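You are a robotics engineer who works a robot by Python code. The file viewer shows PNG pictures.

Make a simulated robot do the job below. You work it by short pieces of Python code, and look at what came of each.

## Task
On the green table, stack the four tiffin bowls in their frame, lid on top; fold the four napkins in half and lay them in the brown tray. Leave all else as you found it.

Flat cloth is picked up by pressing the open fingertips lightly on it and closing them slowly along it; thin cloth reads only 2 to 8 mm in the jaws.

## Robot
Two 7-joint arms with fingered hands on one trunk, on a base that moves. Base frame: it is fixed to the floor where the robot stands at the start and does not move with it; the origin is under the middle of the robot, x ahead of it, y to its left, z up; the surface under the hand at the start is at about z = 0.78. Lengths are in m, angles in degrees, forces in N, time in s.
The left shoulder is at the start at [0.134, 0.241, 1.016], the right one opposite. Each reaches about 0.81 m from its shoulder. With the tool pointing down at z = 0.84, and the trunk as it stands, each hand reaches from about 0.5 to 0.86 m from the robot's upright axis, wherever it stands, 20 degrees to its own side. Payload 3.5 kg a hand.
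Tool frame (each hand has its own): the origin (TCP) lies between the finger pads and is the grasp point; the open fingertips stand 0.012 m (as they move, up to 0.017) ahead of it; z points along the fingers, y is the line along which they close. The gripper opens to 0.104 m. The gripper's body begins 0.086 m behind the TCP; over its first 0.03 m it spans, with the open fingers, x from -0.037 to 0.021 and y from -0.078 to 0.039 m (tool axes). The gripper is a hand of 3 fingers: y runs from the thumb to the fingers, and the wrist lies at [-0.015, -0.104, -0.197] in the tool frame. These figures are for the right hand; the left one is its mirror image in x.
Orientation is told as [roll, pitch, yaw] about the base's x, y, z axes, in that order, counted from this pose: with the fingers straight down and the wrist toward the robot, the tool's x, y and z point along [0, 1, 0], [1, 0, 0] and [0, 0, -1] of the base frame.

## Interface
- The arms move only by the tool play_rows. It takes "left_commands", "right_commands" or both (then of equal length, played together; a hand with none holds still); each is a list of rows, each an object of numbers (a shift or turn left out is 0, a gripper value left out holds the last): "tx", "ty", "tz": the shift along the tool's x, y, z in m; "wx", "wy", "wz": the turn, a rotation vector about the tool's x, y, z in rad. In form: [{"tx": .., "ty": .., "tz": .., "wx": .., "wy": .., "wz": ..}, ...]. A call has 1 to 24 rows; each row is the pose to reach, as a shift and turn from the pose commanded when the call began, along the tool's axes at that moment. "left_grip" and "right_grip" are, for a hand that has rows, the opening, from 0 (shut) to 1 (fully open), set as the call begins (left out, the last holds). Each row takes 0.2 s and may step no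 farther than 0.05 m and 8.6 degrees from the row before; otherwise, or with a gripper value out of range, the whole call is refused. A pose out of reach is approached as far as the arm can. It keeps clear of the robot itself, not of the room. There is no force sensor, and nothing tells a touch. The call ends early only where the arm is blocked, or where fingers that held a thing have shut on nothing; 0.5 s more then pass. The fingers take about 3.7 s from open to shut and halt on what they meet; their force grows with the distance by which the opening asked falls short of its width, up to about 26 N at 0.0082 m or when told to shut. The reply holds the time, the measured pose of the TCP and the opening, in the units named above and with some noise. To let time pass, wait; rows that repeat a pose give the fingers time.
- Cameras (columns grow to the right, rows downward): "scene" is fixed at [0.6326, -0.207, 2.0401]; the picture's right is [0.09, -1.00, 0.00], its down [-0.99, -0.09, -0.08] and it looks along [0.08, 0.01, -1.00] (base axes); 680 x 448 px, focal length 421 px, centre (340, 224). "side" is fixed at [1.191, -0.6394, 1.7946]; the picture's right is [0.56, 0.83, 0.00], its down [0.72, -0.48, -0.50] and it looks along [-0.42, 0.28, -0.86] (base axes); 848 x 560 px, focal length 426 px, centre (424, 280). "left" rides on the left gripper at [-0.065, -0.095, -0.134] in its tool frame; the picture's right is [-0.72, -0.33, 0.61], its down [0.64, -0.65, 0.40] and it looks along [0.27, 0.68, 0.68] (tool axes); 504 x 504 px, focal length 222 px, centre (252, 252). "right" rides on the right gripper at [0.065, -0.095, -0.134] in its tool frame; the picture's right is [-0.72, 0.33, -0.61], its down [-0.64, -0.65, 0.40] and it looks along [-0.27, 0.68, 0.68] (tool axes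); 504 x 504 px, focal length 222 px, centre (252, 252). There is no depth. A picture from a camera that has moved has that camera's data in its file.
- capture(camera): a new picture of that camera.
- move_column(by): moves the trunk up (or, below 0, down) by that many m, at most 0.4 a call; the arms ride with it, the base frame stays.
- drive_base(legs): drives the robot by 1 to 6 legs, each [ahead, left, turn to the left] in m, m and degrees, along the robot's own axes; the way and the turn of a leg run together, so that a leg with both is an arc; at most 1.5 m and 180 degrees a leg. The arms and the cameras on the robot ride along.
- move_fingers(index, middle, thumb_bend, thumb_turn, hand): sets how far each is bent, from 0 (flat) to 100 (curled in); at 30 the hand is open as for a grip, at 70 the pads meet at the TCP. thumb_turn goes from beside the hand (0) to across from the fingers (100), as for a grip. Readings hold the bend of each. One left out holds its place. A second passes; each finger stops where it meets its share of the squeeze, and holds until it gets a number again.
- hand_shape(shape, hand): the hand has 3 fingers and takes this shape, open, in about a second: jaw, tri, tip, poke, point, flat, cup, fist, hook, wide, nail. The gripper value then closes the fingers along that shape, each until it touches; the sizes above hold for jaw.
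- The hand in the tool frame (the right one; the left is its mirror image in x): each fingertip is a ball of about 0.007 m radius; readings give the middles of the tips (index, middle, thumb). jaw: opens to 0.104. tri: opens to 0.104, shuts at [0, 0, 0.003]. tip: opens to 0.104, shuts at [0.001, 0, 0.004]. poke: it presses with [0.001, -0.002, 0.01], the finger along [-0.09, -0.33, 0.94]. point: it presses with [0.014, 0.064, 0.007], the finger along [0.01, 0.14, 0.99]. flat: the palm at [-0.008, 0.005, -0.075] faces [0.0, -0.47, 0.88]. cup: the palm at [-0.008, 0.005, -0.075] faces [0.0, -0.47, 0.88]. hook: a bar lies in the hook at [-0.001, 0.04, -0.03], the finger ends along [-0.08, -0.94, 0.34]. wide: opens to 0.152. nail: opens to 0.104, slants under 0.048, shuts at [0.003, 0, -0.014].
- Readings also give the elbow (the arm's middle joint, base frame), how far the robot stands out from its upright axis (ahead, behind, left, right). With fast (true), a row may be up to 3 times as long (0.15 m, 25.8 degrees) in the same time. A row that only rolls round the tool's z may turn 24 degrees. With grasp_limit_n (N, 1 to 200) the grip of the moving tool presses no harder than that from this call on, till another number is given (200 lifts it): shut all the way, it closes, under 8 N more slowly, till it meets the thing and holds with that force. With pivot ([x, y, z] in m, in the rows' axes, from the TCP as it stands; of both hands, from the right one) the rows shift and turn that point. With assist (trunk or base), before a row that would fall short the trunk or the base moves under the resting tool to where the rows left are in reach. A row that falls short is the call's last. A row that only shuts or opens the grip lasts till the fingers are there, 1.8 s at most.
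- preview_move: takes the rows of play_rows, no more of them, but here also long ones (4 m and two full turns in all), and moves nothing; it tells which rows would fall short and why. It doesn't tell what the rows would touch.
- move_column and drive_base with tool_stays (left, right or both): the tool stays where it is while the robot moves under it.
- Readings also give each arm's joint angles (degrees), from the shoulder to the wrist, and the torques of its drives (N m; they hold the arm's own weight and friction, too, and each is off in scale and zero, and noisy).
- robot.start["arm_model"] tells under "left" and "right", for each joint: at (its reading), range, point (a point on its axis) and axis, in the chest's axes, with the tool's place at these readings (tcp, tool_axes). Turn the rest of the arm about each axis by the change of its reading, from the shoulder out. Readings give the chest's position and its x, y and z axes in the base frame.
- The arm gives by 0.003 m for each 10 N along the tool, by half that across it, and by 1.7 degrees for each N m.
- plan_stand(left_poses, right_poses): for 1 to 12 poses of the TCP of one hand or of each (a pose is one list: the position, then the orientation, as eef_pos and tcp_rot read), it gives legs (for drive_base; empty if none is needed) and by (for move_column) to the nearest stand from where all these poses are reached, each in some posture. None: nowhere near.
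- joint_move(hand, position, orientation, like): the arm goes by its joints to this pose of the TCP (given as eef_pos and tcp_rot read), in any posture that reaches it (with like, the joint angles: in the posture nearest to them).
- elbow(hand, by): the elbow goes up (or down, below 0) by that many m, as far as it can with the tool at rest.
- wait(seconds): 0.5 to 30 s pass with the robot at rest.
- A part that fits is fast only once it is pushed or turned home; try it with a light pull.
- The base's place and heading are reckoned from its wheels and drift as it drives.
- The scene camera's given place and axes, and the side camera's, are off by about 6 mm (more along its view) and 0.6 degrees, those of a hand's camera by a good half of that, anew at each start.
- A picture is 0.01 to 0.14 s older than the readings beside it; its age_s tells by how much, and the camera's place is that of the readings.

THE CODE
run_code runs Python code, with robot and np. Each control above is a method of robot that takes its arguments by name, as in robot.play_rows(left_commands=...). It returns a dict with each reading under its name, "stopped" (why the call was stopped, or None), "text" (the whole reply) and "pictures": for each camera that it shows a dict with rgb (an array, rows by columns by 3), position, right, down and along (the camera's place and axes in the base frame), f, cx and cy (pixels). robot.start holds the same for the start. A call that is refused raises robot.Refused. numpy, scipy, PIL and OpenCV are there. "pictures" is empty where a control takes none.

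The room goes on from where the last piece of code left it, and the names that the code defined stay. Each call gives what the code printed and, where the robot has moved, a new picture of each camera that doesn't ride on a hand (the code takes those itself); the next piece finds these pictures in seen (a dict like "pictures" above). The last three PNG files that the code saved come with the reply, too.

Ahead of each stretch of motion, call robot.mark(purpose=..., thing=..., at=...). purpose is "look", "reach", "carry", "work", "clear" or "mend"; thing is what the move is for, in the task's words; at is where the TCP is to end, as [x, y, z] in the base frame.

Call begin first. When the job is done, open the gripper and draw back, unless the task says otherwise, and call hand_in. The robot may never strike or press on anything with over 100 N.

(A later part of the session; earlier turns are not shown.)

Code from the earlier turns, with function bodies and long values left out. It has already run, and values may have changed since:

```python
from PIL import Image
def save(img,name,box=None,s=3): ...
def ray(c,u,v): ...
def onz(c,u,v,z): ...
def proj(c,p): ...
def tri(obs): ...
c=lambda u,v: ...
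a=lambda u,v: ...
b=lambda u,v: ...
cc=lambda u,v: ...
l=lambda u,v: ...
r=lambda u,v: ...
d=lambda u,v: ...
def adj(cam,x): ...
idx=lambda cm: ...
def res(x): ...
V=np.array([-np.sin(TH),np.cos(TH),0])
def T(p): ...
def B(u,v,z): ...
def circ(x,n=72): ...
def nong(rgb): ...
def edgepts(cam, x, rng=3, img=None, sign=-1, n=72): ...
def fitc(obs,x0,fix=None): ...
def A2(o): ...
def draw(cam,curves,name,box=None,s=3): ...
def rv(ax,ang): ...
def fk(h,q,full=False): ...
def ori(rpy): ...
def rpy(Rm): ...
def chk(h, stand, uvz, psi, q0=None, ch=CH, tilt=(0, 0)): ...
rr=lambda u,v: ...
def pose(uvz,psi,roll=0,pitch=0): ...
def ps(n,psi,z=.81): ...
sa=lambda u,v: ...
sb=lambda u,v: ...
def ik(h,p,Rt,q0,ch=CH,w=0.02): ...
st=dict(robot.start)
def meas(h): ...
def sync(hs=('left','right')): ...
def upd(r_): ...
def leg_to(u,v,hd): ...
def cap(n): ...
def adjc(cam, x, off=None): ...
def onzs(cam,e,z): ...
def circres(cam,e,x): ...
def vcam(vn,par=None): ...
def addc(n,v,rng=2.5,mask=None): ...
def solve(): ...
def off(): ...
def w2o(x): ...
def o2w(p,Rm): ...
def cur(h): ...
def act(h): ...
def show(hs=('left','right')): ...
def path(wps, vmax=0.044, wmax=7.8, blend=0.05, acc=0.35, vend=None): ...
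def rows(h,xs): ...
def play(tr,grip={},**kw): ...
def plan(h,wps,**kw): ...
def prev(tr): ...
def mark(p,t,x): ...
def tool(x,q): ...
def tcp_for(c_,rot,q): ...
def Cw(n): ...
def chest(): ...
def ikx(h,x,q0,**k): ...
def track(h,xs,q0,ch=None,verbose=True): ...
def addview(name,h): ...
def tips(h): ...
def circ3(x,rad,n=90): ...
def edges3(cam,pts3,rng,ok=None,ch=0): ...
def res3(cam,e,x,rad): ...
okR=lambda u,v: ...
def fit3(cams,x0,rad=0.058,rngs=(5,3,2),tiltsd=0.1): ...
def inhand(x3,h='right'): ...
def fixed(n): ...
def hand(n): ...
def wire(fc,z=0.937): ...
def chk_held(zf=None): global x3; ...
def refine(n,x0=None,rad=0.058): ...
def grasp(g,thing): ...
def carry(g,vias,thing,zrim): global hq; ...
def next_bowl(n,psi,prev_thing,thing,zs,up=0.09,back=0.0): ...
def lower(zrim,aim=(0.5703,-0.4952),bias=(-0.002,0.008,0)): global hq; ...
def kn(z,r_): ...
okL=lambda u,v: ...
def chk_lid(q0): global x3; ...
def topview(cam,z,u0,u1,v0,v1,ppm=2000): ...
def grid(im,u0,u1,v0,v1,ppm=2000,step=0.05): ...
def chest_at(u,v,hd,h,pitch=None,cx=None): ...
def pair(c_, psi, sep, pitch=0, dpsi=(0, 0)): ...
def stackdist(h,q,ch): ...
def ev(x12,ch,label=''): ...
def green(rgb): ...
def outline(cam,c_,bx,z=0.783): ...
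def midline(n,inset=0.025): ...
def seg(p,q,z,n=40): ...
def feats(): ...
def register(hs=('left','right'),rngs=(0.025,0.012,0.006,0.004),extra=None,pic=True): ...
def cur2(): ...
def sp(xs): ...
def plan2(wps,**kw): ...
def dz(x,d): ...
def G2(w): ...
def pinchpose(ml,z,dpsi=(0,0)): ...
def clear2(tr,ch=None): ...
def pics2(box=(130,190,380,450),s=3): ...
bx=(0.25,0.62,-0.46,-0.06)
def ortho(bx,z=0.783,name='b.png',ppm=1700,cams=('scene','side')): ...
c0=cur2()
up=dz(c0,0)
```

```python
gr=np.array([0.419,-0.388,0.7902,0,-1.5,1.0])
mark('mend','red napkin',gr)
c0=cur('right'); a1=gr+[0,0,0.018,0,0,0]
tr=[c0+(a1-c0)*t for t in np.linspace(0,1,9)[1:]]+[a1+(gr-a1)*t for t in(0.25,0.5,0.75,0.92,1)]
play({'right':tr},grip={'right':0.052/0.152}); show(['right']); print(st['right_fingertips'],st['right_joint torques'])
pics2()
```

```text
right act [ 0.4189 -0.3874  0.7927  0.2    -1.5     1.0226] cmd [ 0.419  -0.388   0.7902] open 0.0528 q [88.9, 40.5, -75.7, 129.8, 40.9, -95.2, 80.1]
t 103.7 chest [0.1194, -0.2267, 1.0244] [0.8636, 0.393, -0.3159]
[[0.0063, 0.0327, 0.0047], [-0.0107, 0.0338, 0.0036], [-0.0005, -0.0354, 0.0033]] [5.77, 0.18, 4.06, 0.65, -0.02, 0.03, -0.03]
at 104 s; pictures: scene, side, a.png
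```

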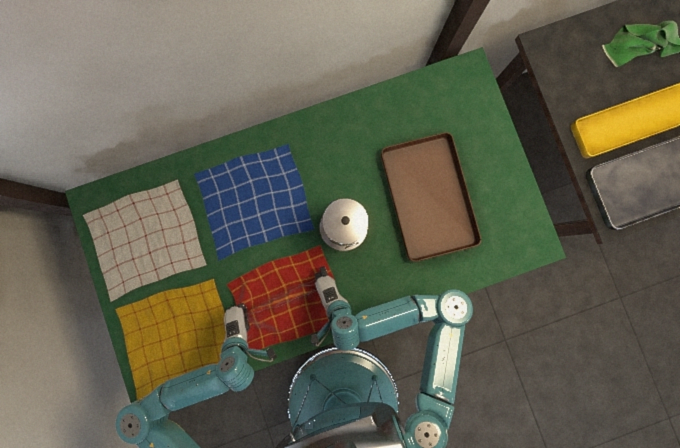

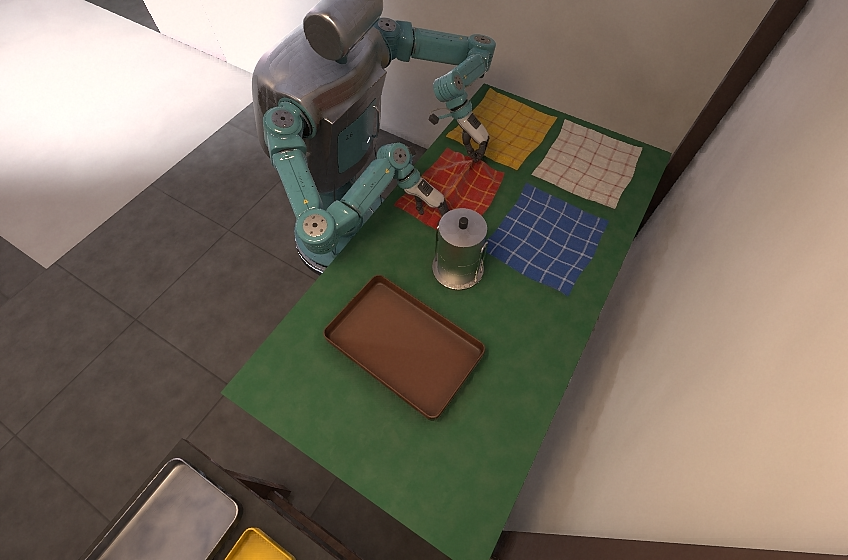

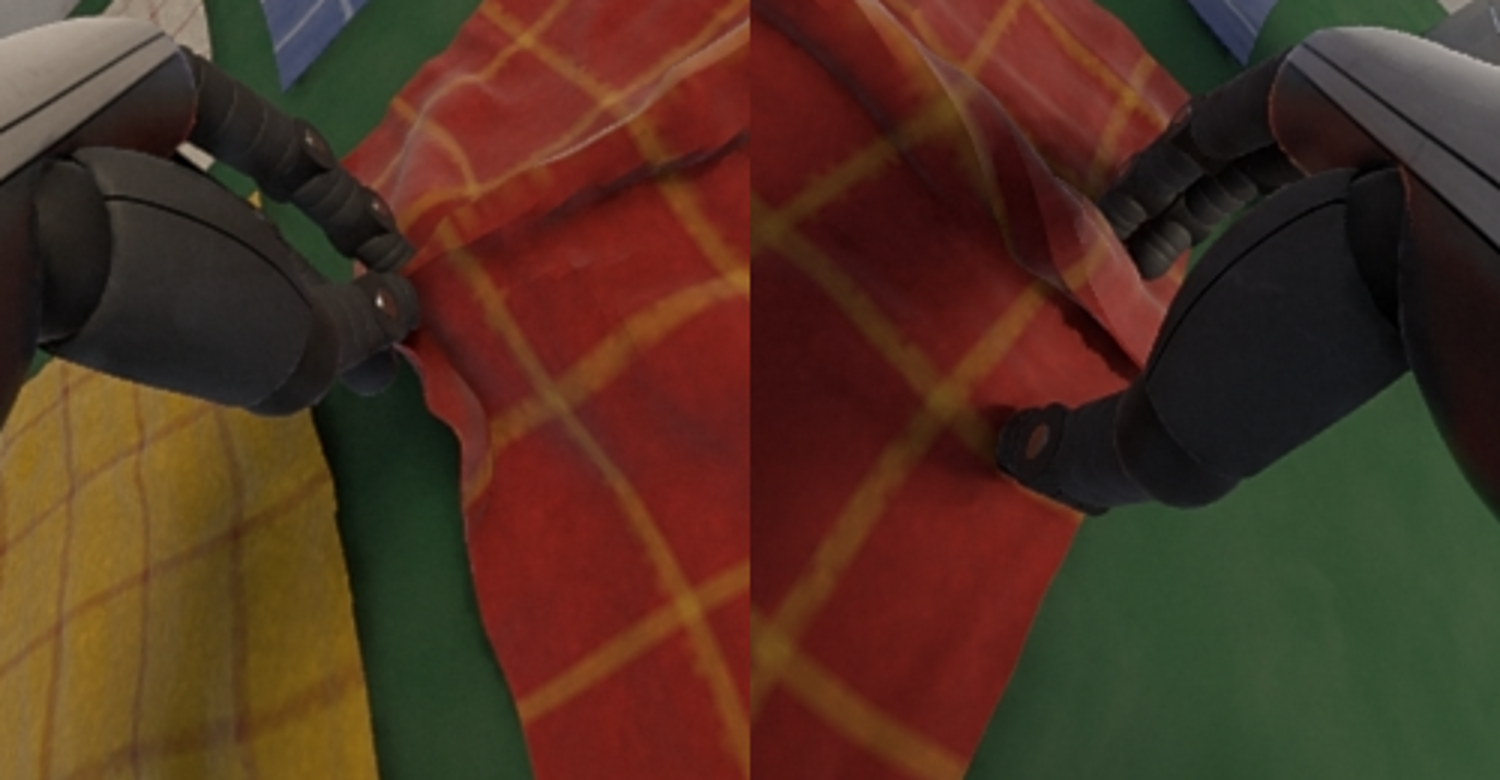

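```python
r_=play({'right':[gr]*4},grip={'right':0},grasp_limit_n=12); show(['right']); print(st['right_bend'],st['right_fingertips'],st['right_joint torques'])
pics2((160,220,320,370),4.5); ortho(bx)
```

```text
right act [ 0.4172 -0.3867  0.7918  0.2    -1.4     1.1226] cmd [ 0.419  -0.388   0.7902] open 0.0 q [88.8, 40.5, -75.8, 130.1, 40.8, -95.2, 80.3]
t 107.1 chest [0.1192, -0.2267, 1.0243] [0.8636, 0.393, -0.3158]
[73.0, 74.0, 63.0, 100.0] [[0.0065, -0.0059, 0.0018], [-0.0101, -0.0059, 0.0009], [-0.0009, -0.0147, 0.0022]] [6.53, 1.55, 5.74, -0.48, -0.96, -0.16, 0.04]
at 107 s; pictures: scene, side, a.png, b.png
```

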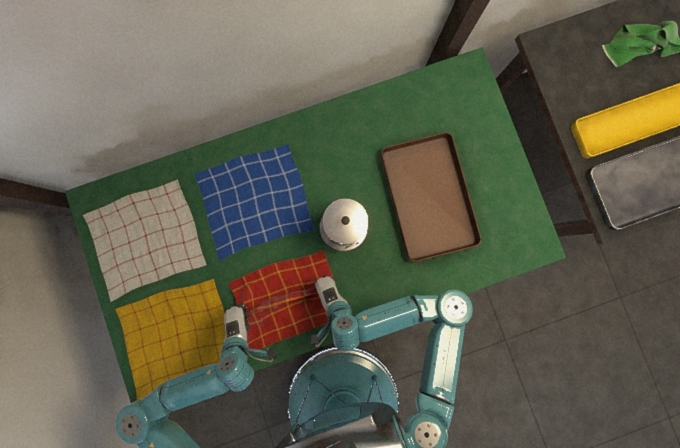

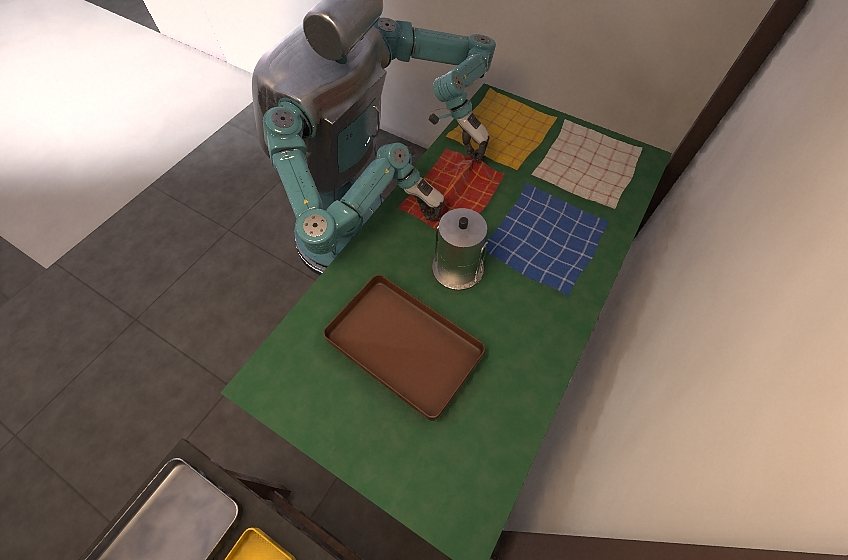

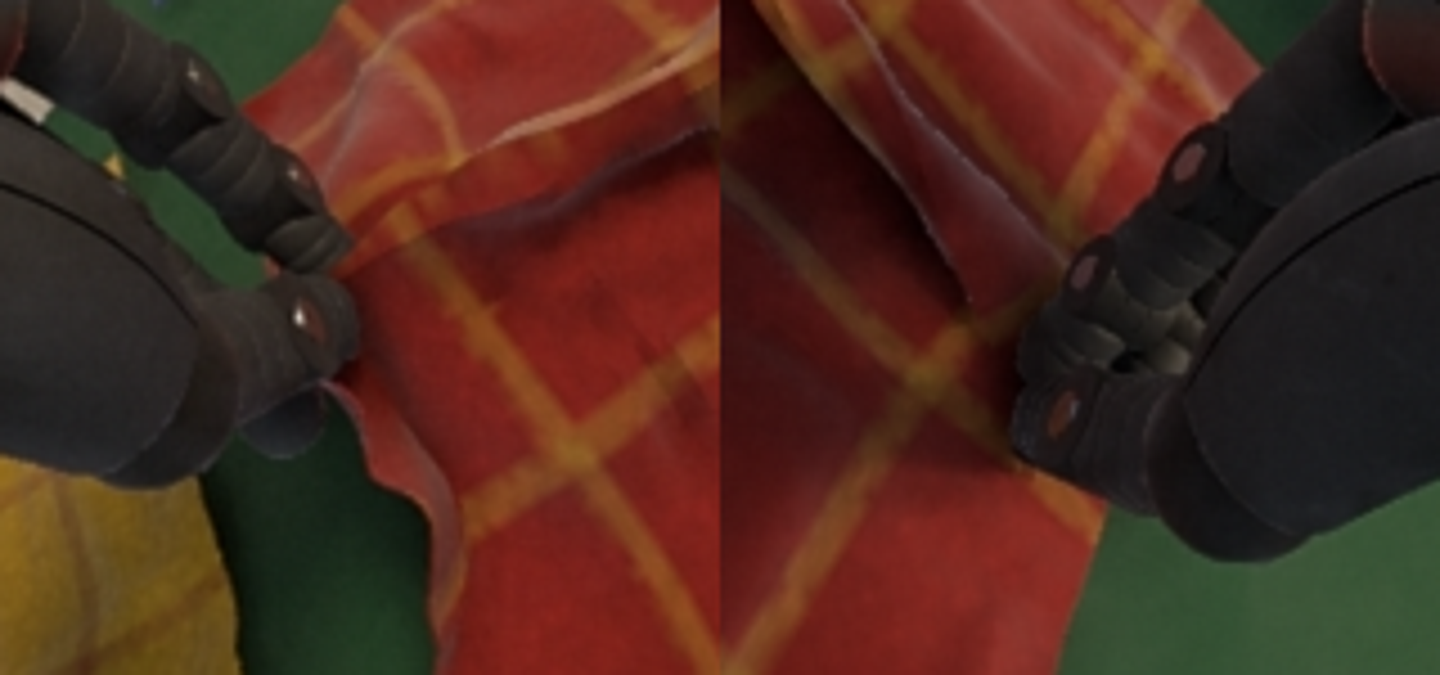

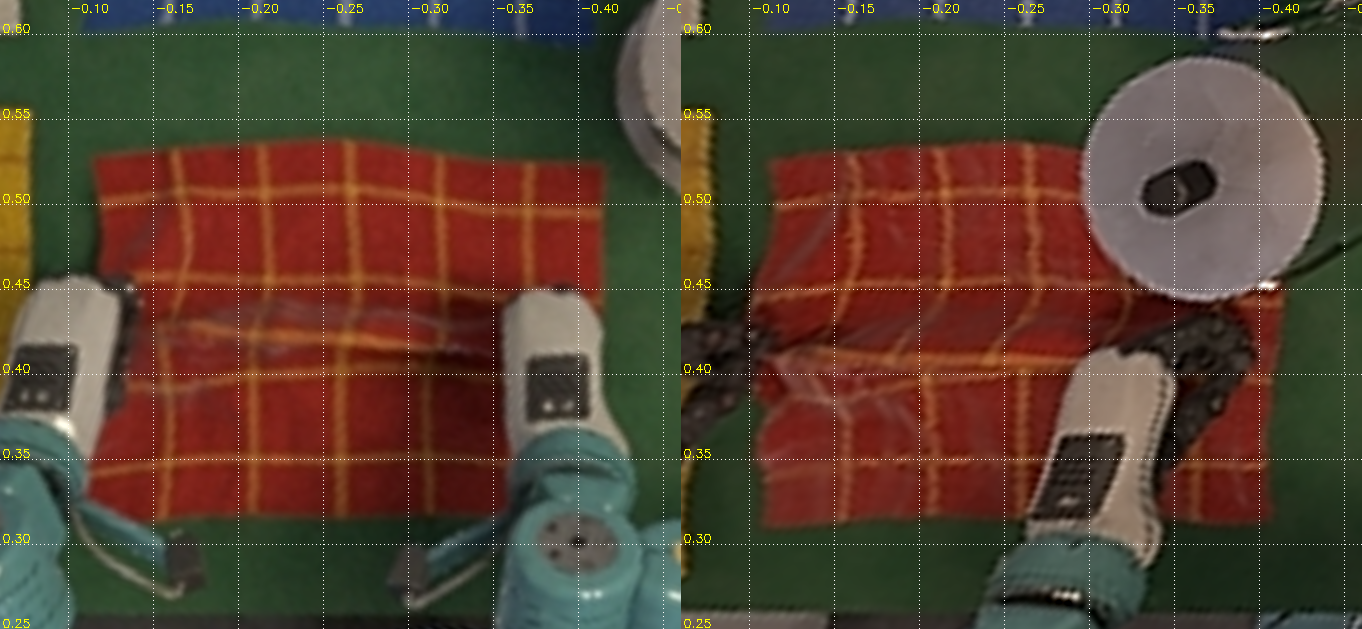

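```python
play({'right':plan('right',[gr+[0,0,0.035,0,0,0]],vmax=0.012)}); show(['right']); print(st['right_bend'],st['right_fingertips'])
pics2((160,220,320,370),4.5); save(cap('side')['rgb'],'b.png',(370,120,530,260),6)
```

```text
STOPPED: stopped in row 6 (right hand): the held thing left the tool; the commanded pose is now the measured one
time_s: 108.5
left_eef_pos: [0.4458, 0.053, 0.8297]
left_tcp_rot: [0.1, 0.1, 25.5]
left_opening: 0.0
left_shape: jaw
left_bend: [65.0, 74.0, 75.0, 100.0]
left_fingertips: [[-0.0071, 0.013, 0.0047], [0.011, -0.0082, 0.0], [-0.0018, 0.0037, -0.0015]]
left_joint angles: [95.0, 37.6, -73.2, 127.6, 49.0, -100.0, 81.1]
left_joint torques: [11.98, -0.7, 6.0, 0.34, -0.56, 0.03, 0.12]
left_elbow: [0.199, 0.252, 0.965]
right_eef_pos: [0.5431, -0.1722, 0.822]
right_tcp_rot: [0.1, -1.6, 25.5]
right_opening: 0.0004
right_shape: wide
right_bend: [72.0, 73.0, 64.0, 100.0]
right_fingertips: [[0.0064, -0.0032,
right act [ 0.4184 -0.3882  0.822   0.1    -1.6     1.0226] cmd [ 0.4184 -0.3882  0.822 ] open 0.0004 q [93.1, 40.3, -73.5, 130.6, 46.1, -97.8, 80.0]
t 108.5 chest [0.1202, -0.2264, 1.0234] [0.863, 0.3928, -0.3176]
[72.0, 73.0, 64.0, 100.0] [[0.0064, -0.0032, 0.0029], [-0.0096, -0.0034, 0.0015], [-0.0001, -0.0134, 0.0023]]
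at 108 s; pictures: scene, side, a.png, b.png
```

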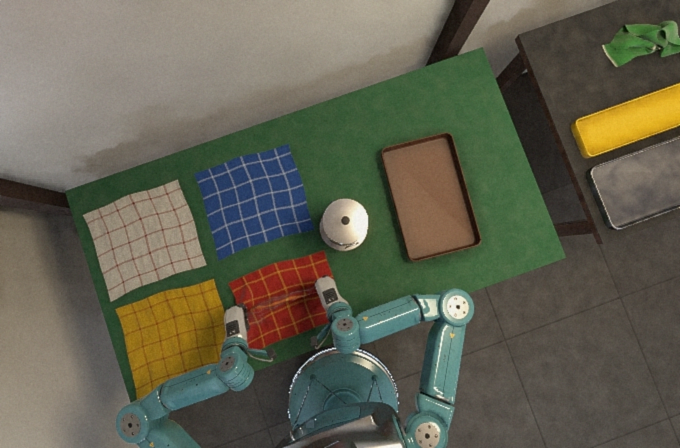

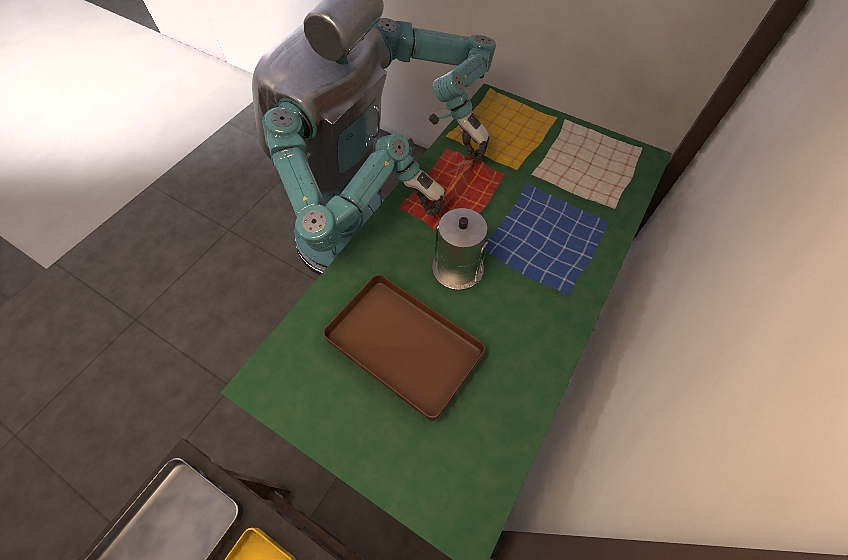

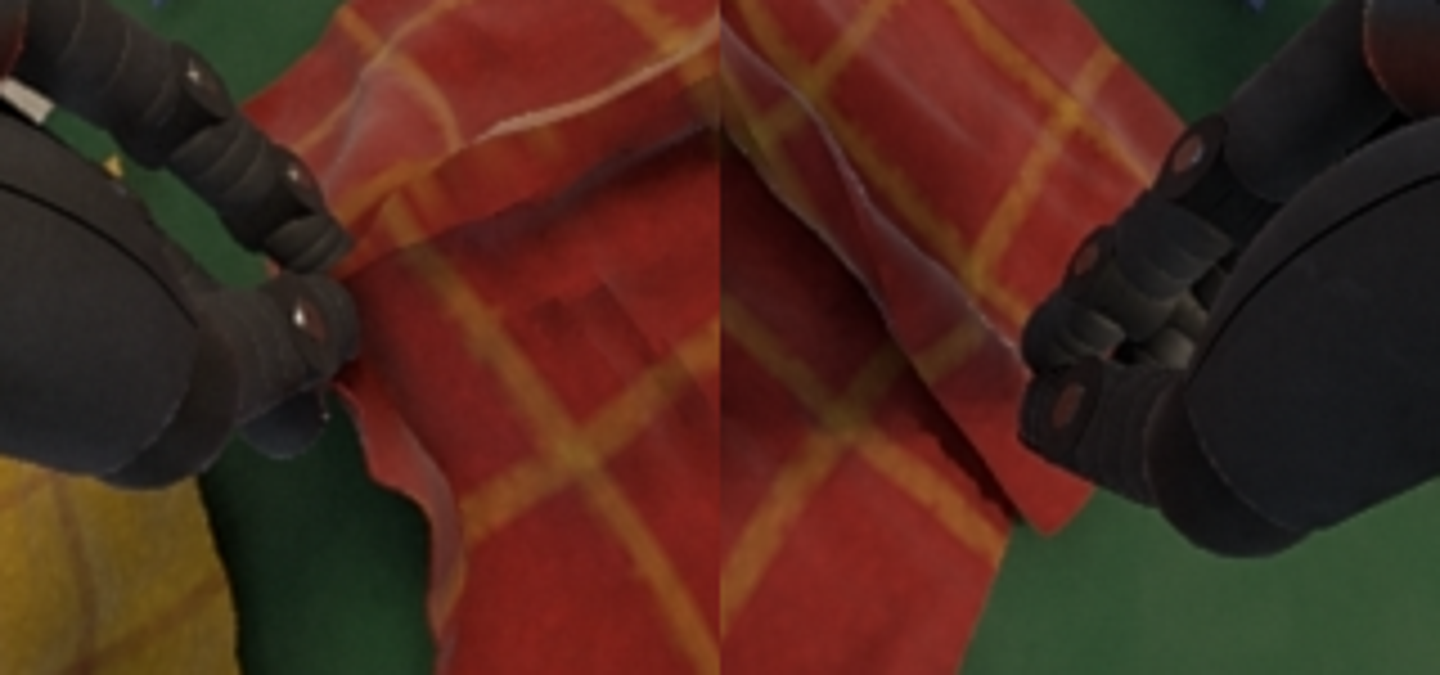

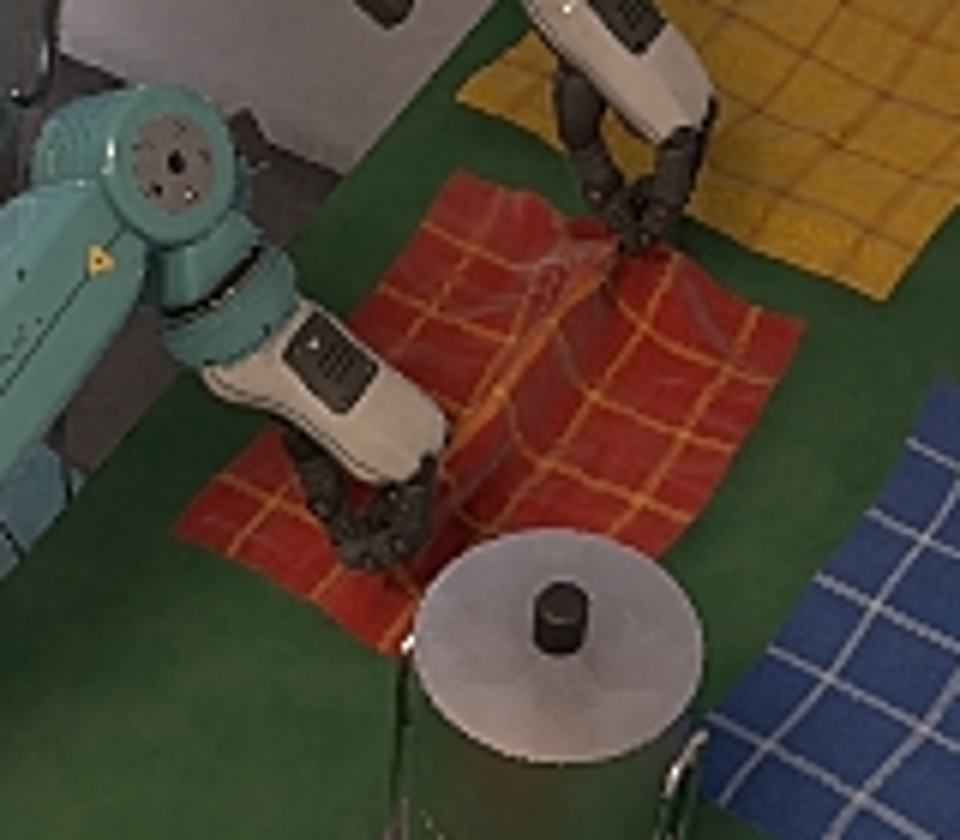

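```python
cR=hand('right'); cL=hand('left'); cS=fixed('scene'); cD=fixed('side')
save(cR['rgb'],'a.png',(0,120,300,400),4); save(cL['rgb'],'b.png',(230,60,504,340),4)
cS['rgb']=np.mean([cap('scene')['rgb'] for i in range(5)],0).astype(np.uint8); save(cS['rgb'],'c.png',(225,245,345,355),9)
```

```text
at 108 s; pictures: a.png, b.png, c.png
```

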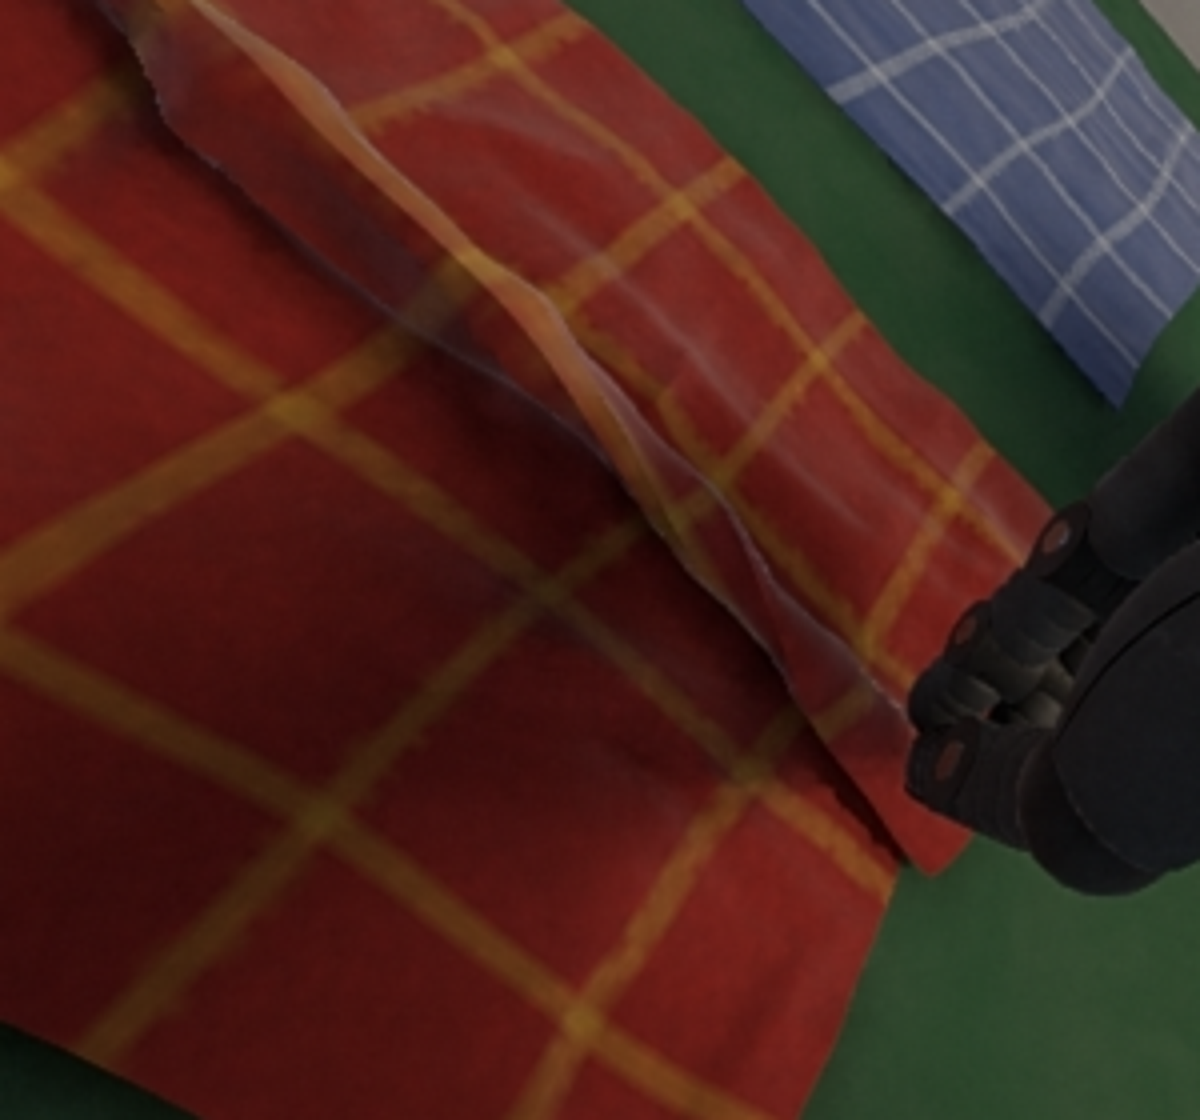

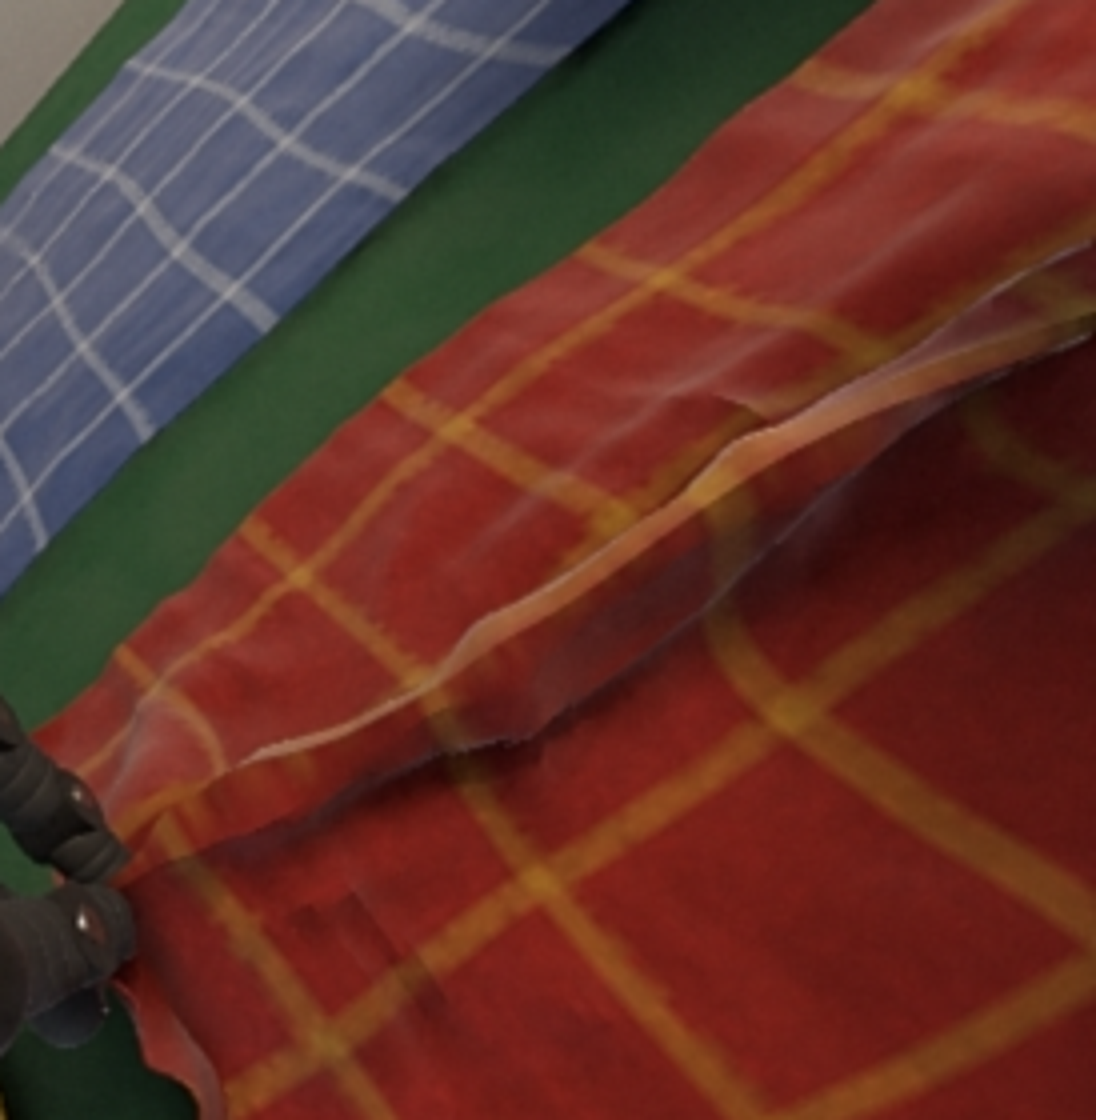

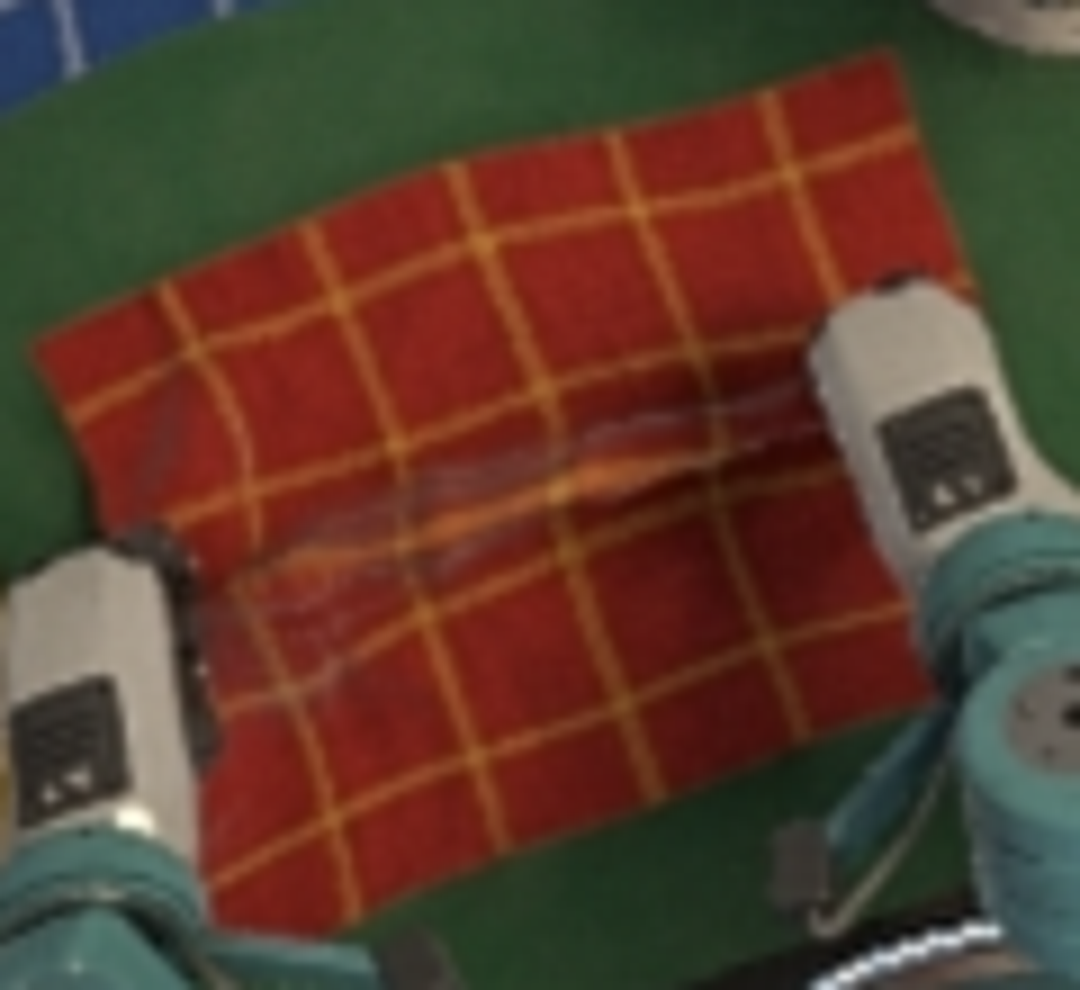

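```python
rr=lambda u,v:(cR,u/4,120+v/4); ll=lambda u,v:(cL,230+u/4,60+v/4); ss=lambda u,v:(cS,225+u/9,245+v/9)
for n,o in {'s3 mid':[rr(470,265),ll(712,485),ss(560,493)],'s4 mid':[rr(672,525),ss(717,455),ll(1075,325)],'s4 top':[rr(710,492),ss(712,408),ll(1040,268)],'s4 near':[rr(545,595),ss(718,497)],'s3 near':[rr(292,410),ll(790,710),ss(570,548)]}.items():
    p,e=tri(o); print(n,T(p),e)
def onv(cam,u,v,vv):
    o,dd=ray(cam,u,v); t=(vv-o@V)/(dd@V); return T(o+t*dd)
print('s5 crest',[onv(*rr(812,725),vv) for vv in(-0.366,-0.369,-0.372)])
print('s5 top',[onv(*rr(868,682),vv) for vv in(-0.366,-0.369,-0.372)])
print('s5 near',T(onz(*rr(750,778),0.784)),'s5 far',T(onz(*rr(873,650),0.784)))
print('edge crest',[onv(*rr(933,874),vv) for vv in(-0.412,-0.416,-0.42)], T(onz(*rr(900,868),0.784)))
```

```text
s3 mid [ 0.4243 -0.2697  0.821 ] [[-0.1, -0.3], [-1.1, 0.4], [0.3, 0.0]]
s4 mid [ 0.4178 -0.3204  0.807 ] [[-2.2, -0.6], [0.6, -0.1], [-1.8, -1.0]]
s4 top [ 0.4301 -0.3238  0.8075] [[1.3, 0.4], [0.8, 0.8], [-8.2, 2.2]]
s4 near [ 0.4038 -0.3128  0.7844] [[-0.5, -0.5], [0.2, -0.0]]
s3 near [ 0.404  -0.2611  0.7825] [[-0.0, 0.4], [-1.7, -0.3], [0.2, 0.2]]
s5 crest [array([ 0.4052, -0.366 ,  0.804 ]), array([ 0.4115, -0.369 ,  0.7929]), array([ 0.4177, -0.372 ,  0.7819])]
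s5 top [array([ 0.4088, -0.366 ,  0.8217]), array([ 0.4153, -0.369 ,  0.812 ]), array([ 0.4218, -0.372 ,  0.8022])]
s5 near [ 0.3989 -0.3661  0.784 ] s5 far [ 0.4417 -0.3747  0.784 ]
edge crest [array([ 0.4052, -0.412 ,  0.7851]), array([ 0.4092, -0.416 ,  0.7773]), array([ 0.4131, -0.42  ,  0.7695])] [ 0.4024 -0.4047  0.784 ]
at 108 s; pictures: none, as the robot has not moved
```

```python
gr=np.array([0.420,-0.368,0.7912,0,-0.5,1.0])
mark('mend','red napkin',gr)
c0=cur('right'); a1=gr+[0,0,0.03,0,0,0]
tr=[c0+(a1-c0)*t for t in np.linspace(0,1,8)[1:]]+[a1+(gr-a1)*t for t in(0.15,0.4,0.65,0.85,0.96,1)]
play({'right':tr},grip={'right':0.052/0.152}); show(['right']); print(st['right_fingertips'])
SEQ=[cap('right')['rgb']]
def seq(name='a.png',box=(140,215,320,385),s=3.5): save(np.hstack([im[box[1]:box[3],box[0]:box[2]] for im in SEQ]),name,None,s)
play({'right':[gr]*2},grip={'right':0.028/0.152},grasp_limit_n=7); show(['right']); print(st['right_fingertips']); SEQ.append(cap('right')['rgb']); seq(); ortho(bx)
```

```text
right act [ 0.42   -0.3676  0.7921  0.     -0.5     1.0226] cmd [ 0.42   -0.368   0.7912] open 0.0513 q [90.0, 36.1, -76.4, 127.4, 41.7, -97.2, 81.3]
t 111.3 chest [0.1202, -0.2264, 1.0234] [0.8631, 0.3928, -0.3174]
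[[0.0059, 0.0328, 0.0042], [-0.0107, 0.033, 0.0045], [-0.0003, -0.0343, 0.0033]]
right act [ 0.4203 -0.3681  0.7914 -0.1    -0.5     1.0226] cmd [ 0.42   -0.368   0.7912] open 0.0281 q [89.9, 36.2, -76.4, 127.4, 41.6, -97.1, 81.3]
t 112.6 chest [0.1203, -0.2264, 1.0234] [0.863, 0.3928, -0.3176]
[[0.0059, 0.0184, 0.0025], [-0.0123, 0.0217, 0.0027], [0.0007, -0.0149, 0.0015]]
at 113 s; pictures: scene, side, a.png, b.png
```

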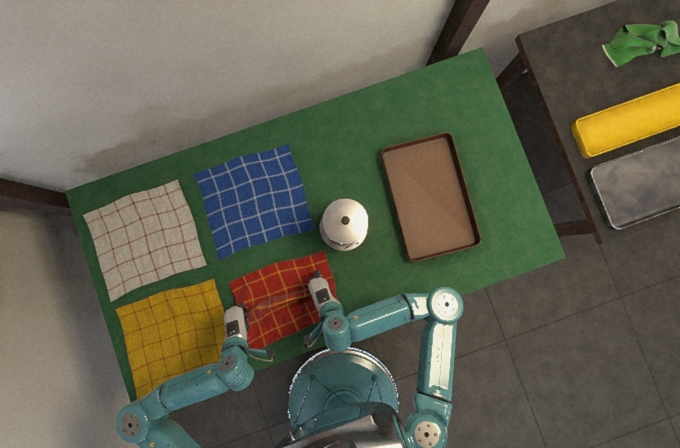

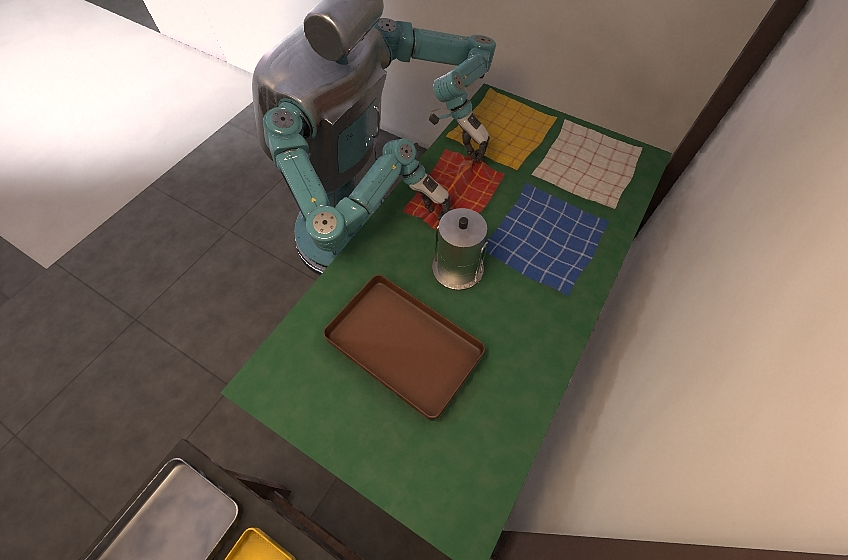

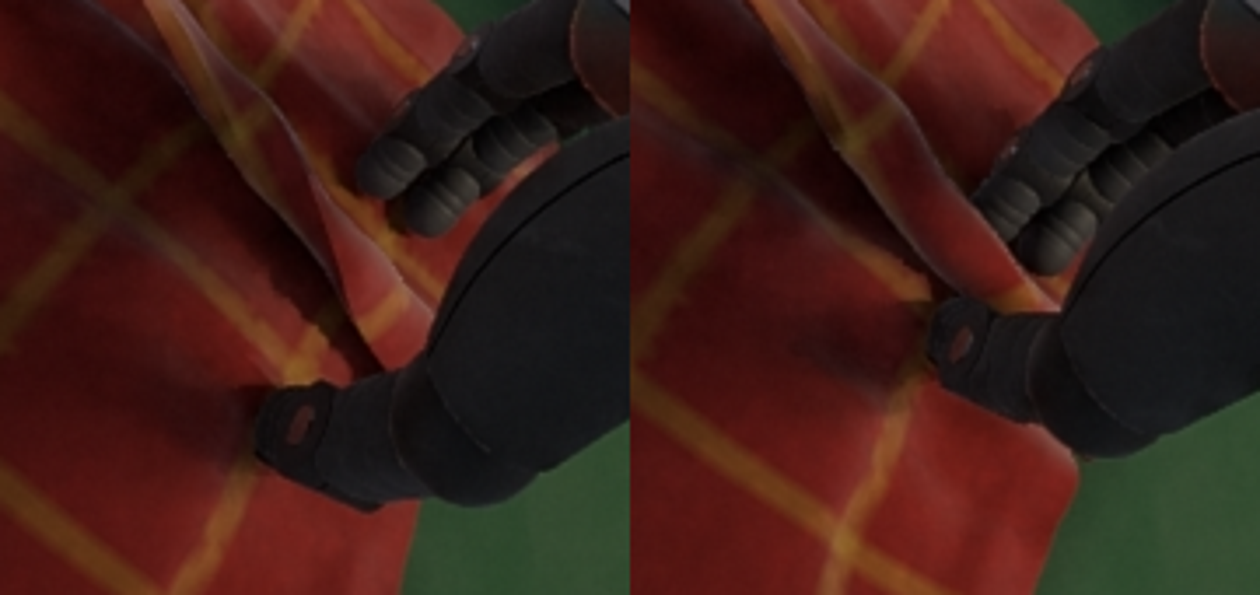

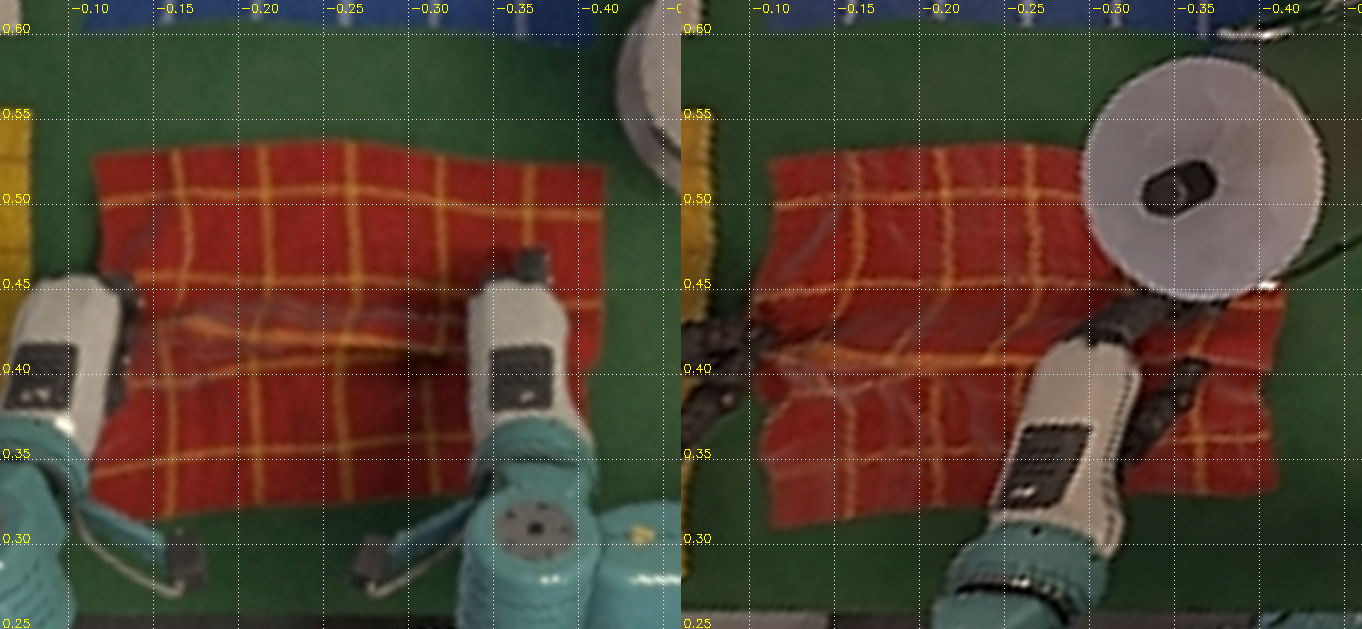

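```python
gr=np.array([0.420,-0.368,0.7895,0,0.3,1.0])
play({'right':[gr]}); show(['right']); print(st['right_fingertips'])
play({'right':[gr]*3},grip={'right':0},grasp_limit_n=12); show(['right']); print(st['right_bend'],st['right_fingertips']); SEQ.append(cap('right')['rgb']); seq(s=3); ortho(bx)
```

```text
right act [ 0.4206 -0.3679  0.7918 -0.2     0.2     1.0226] cmd [ 0.42   -0.368   0.7895] open 0.0239 q [90.1, 35.9, -76.1, 126.7, 42.5, -97.2, 80.8]
t 113.5 chest [0.12, -0.2264, 1.0235] [0.8631, 0.3928, -0.3173]
[[0.0059, 0.0182, 0.004], [-0.0106, 0.0196, 0.0039], [0.0, -0.0168, 0.0027]]
right act [ 0.4204 -0.368   0.7909 -0.2     0.2     1.0226] cmd [ 0.42   -0.368   0.7895] open 0.0129 q [90.0, 35.9, -76.2, 126.7, 42.4, -97.1, 80.8]
t 114.8 chest [0.1201, -0.2265, 1.0234] [0.8631, 0.3928, -0.3174]
[70.0, 68.0, 66.0, 100.0] [[0.0044, 0.0081, 0.0017], [-0.0102, 0.0117, 0.0024], [0.0015, -0.0045, -0.0003]]
at 115 s; pictures: scene, side, a.png, b.png
```

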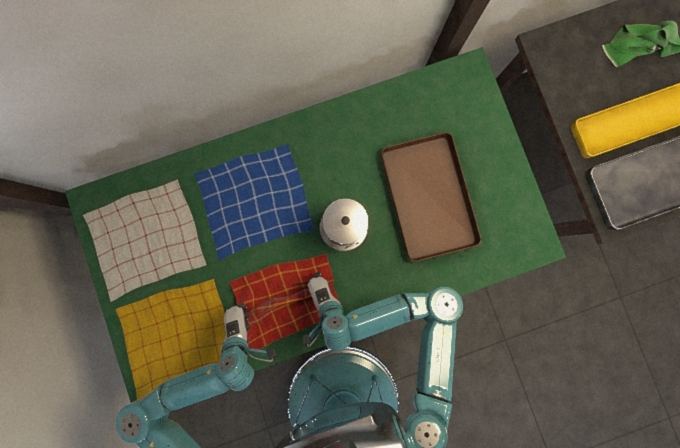

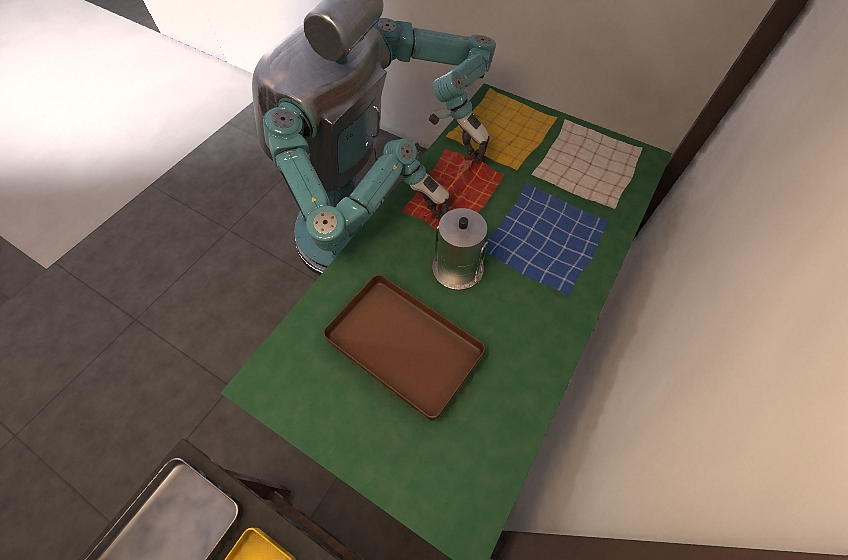

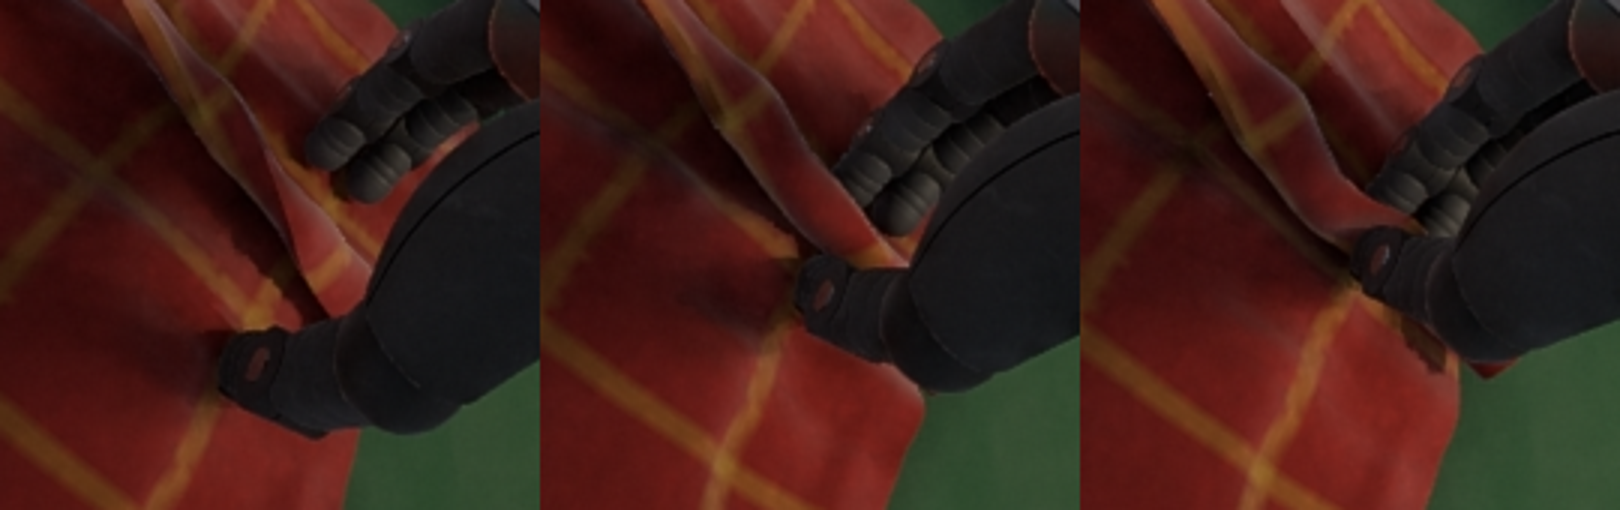

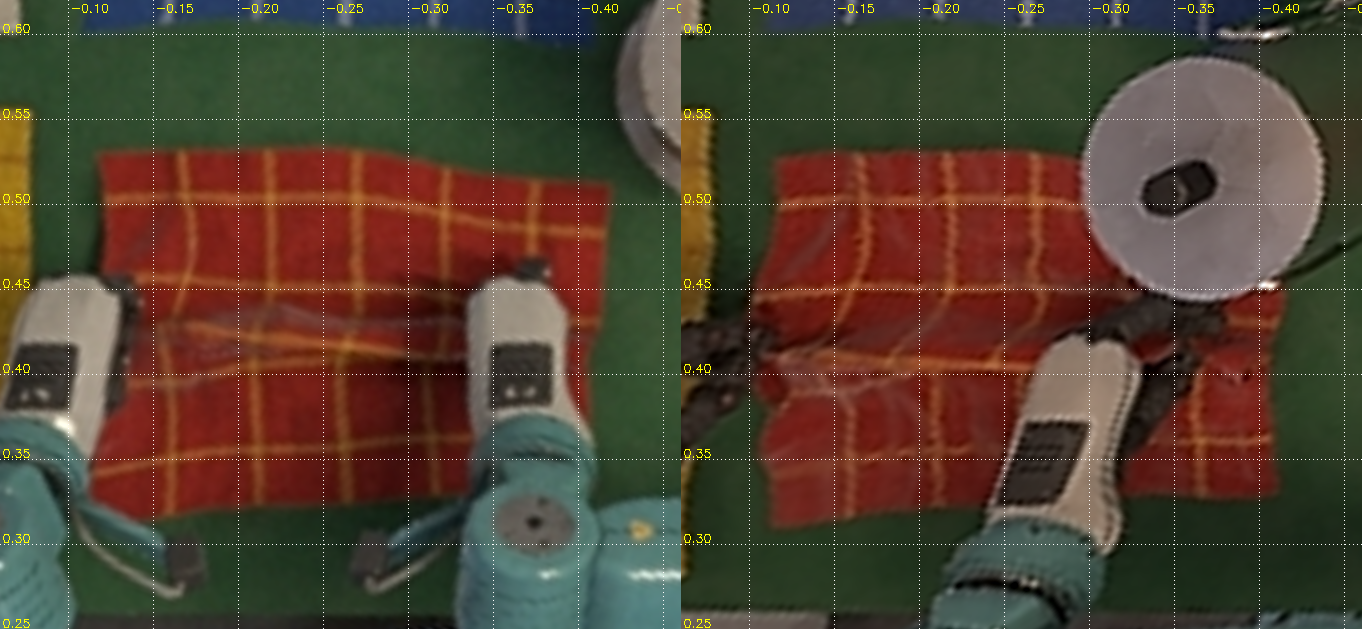

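```python
mark('work','red napkin',[0.42,-0.368,0.94])
c0=cur2(); up=dz(c0,0.15)
play(sp(plan2([up],vmax=0.02,acc=0.15))); show()
for h in('left','right'): print(h,st[h+'_bend'],st[h+'_fingertips'])
def both(name='a.png',s=1.6): save(np.hstack([cap('left')['rgb'],cap('right')['rgb']]),name,None,s)
both(); save(cap('side')['rgb'],'b.png',(370,90,530,250),6)
```

```text
left act [ 0.4228 -0.1428  0.9797  0.2     0.1     0.9226] cmd [ 0.4229 -0.143   0.98  ] open 0.0 q [124.0, 36.2, -74.3, 118.3, 75.8, -101.0, 79.1]
right act [ 0.4197 -0.3676  0.9392 -0.3     0.4     1.0226] cmd [ 0.42   -0.368   0.9395] open 0.0042 q [116.2, 34.6, -73.1, 121.8, 69.5, -101.2, 80.6]
t 118.0 chest [0.1204, -0.2263, 1.0229] [0.8629, 0.3927, -0.3181]
left [65.0, 74.0, 75.0, 100.0] [[-0.0071, 0.013, 0.0047], [0.011, -0.0082, 0.0], [-0.0018, 0.0037, -0.0015]]
right [69.0, 71.0, 72.0, 100.0] [[0.0069, 0.0078, 0.0033], [-0.0108, 0.0061, 0.0023], [0.0002, -0.0038, 0.0012]]
at 119 s; pictures: scene, side, a.png, b.png
```

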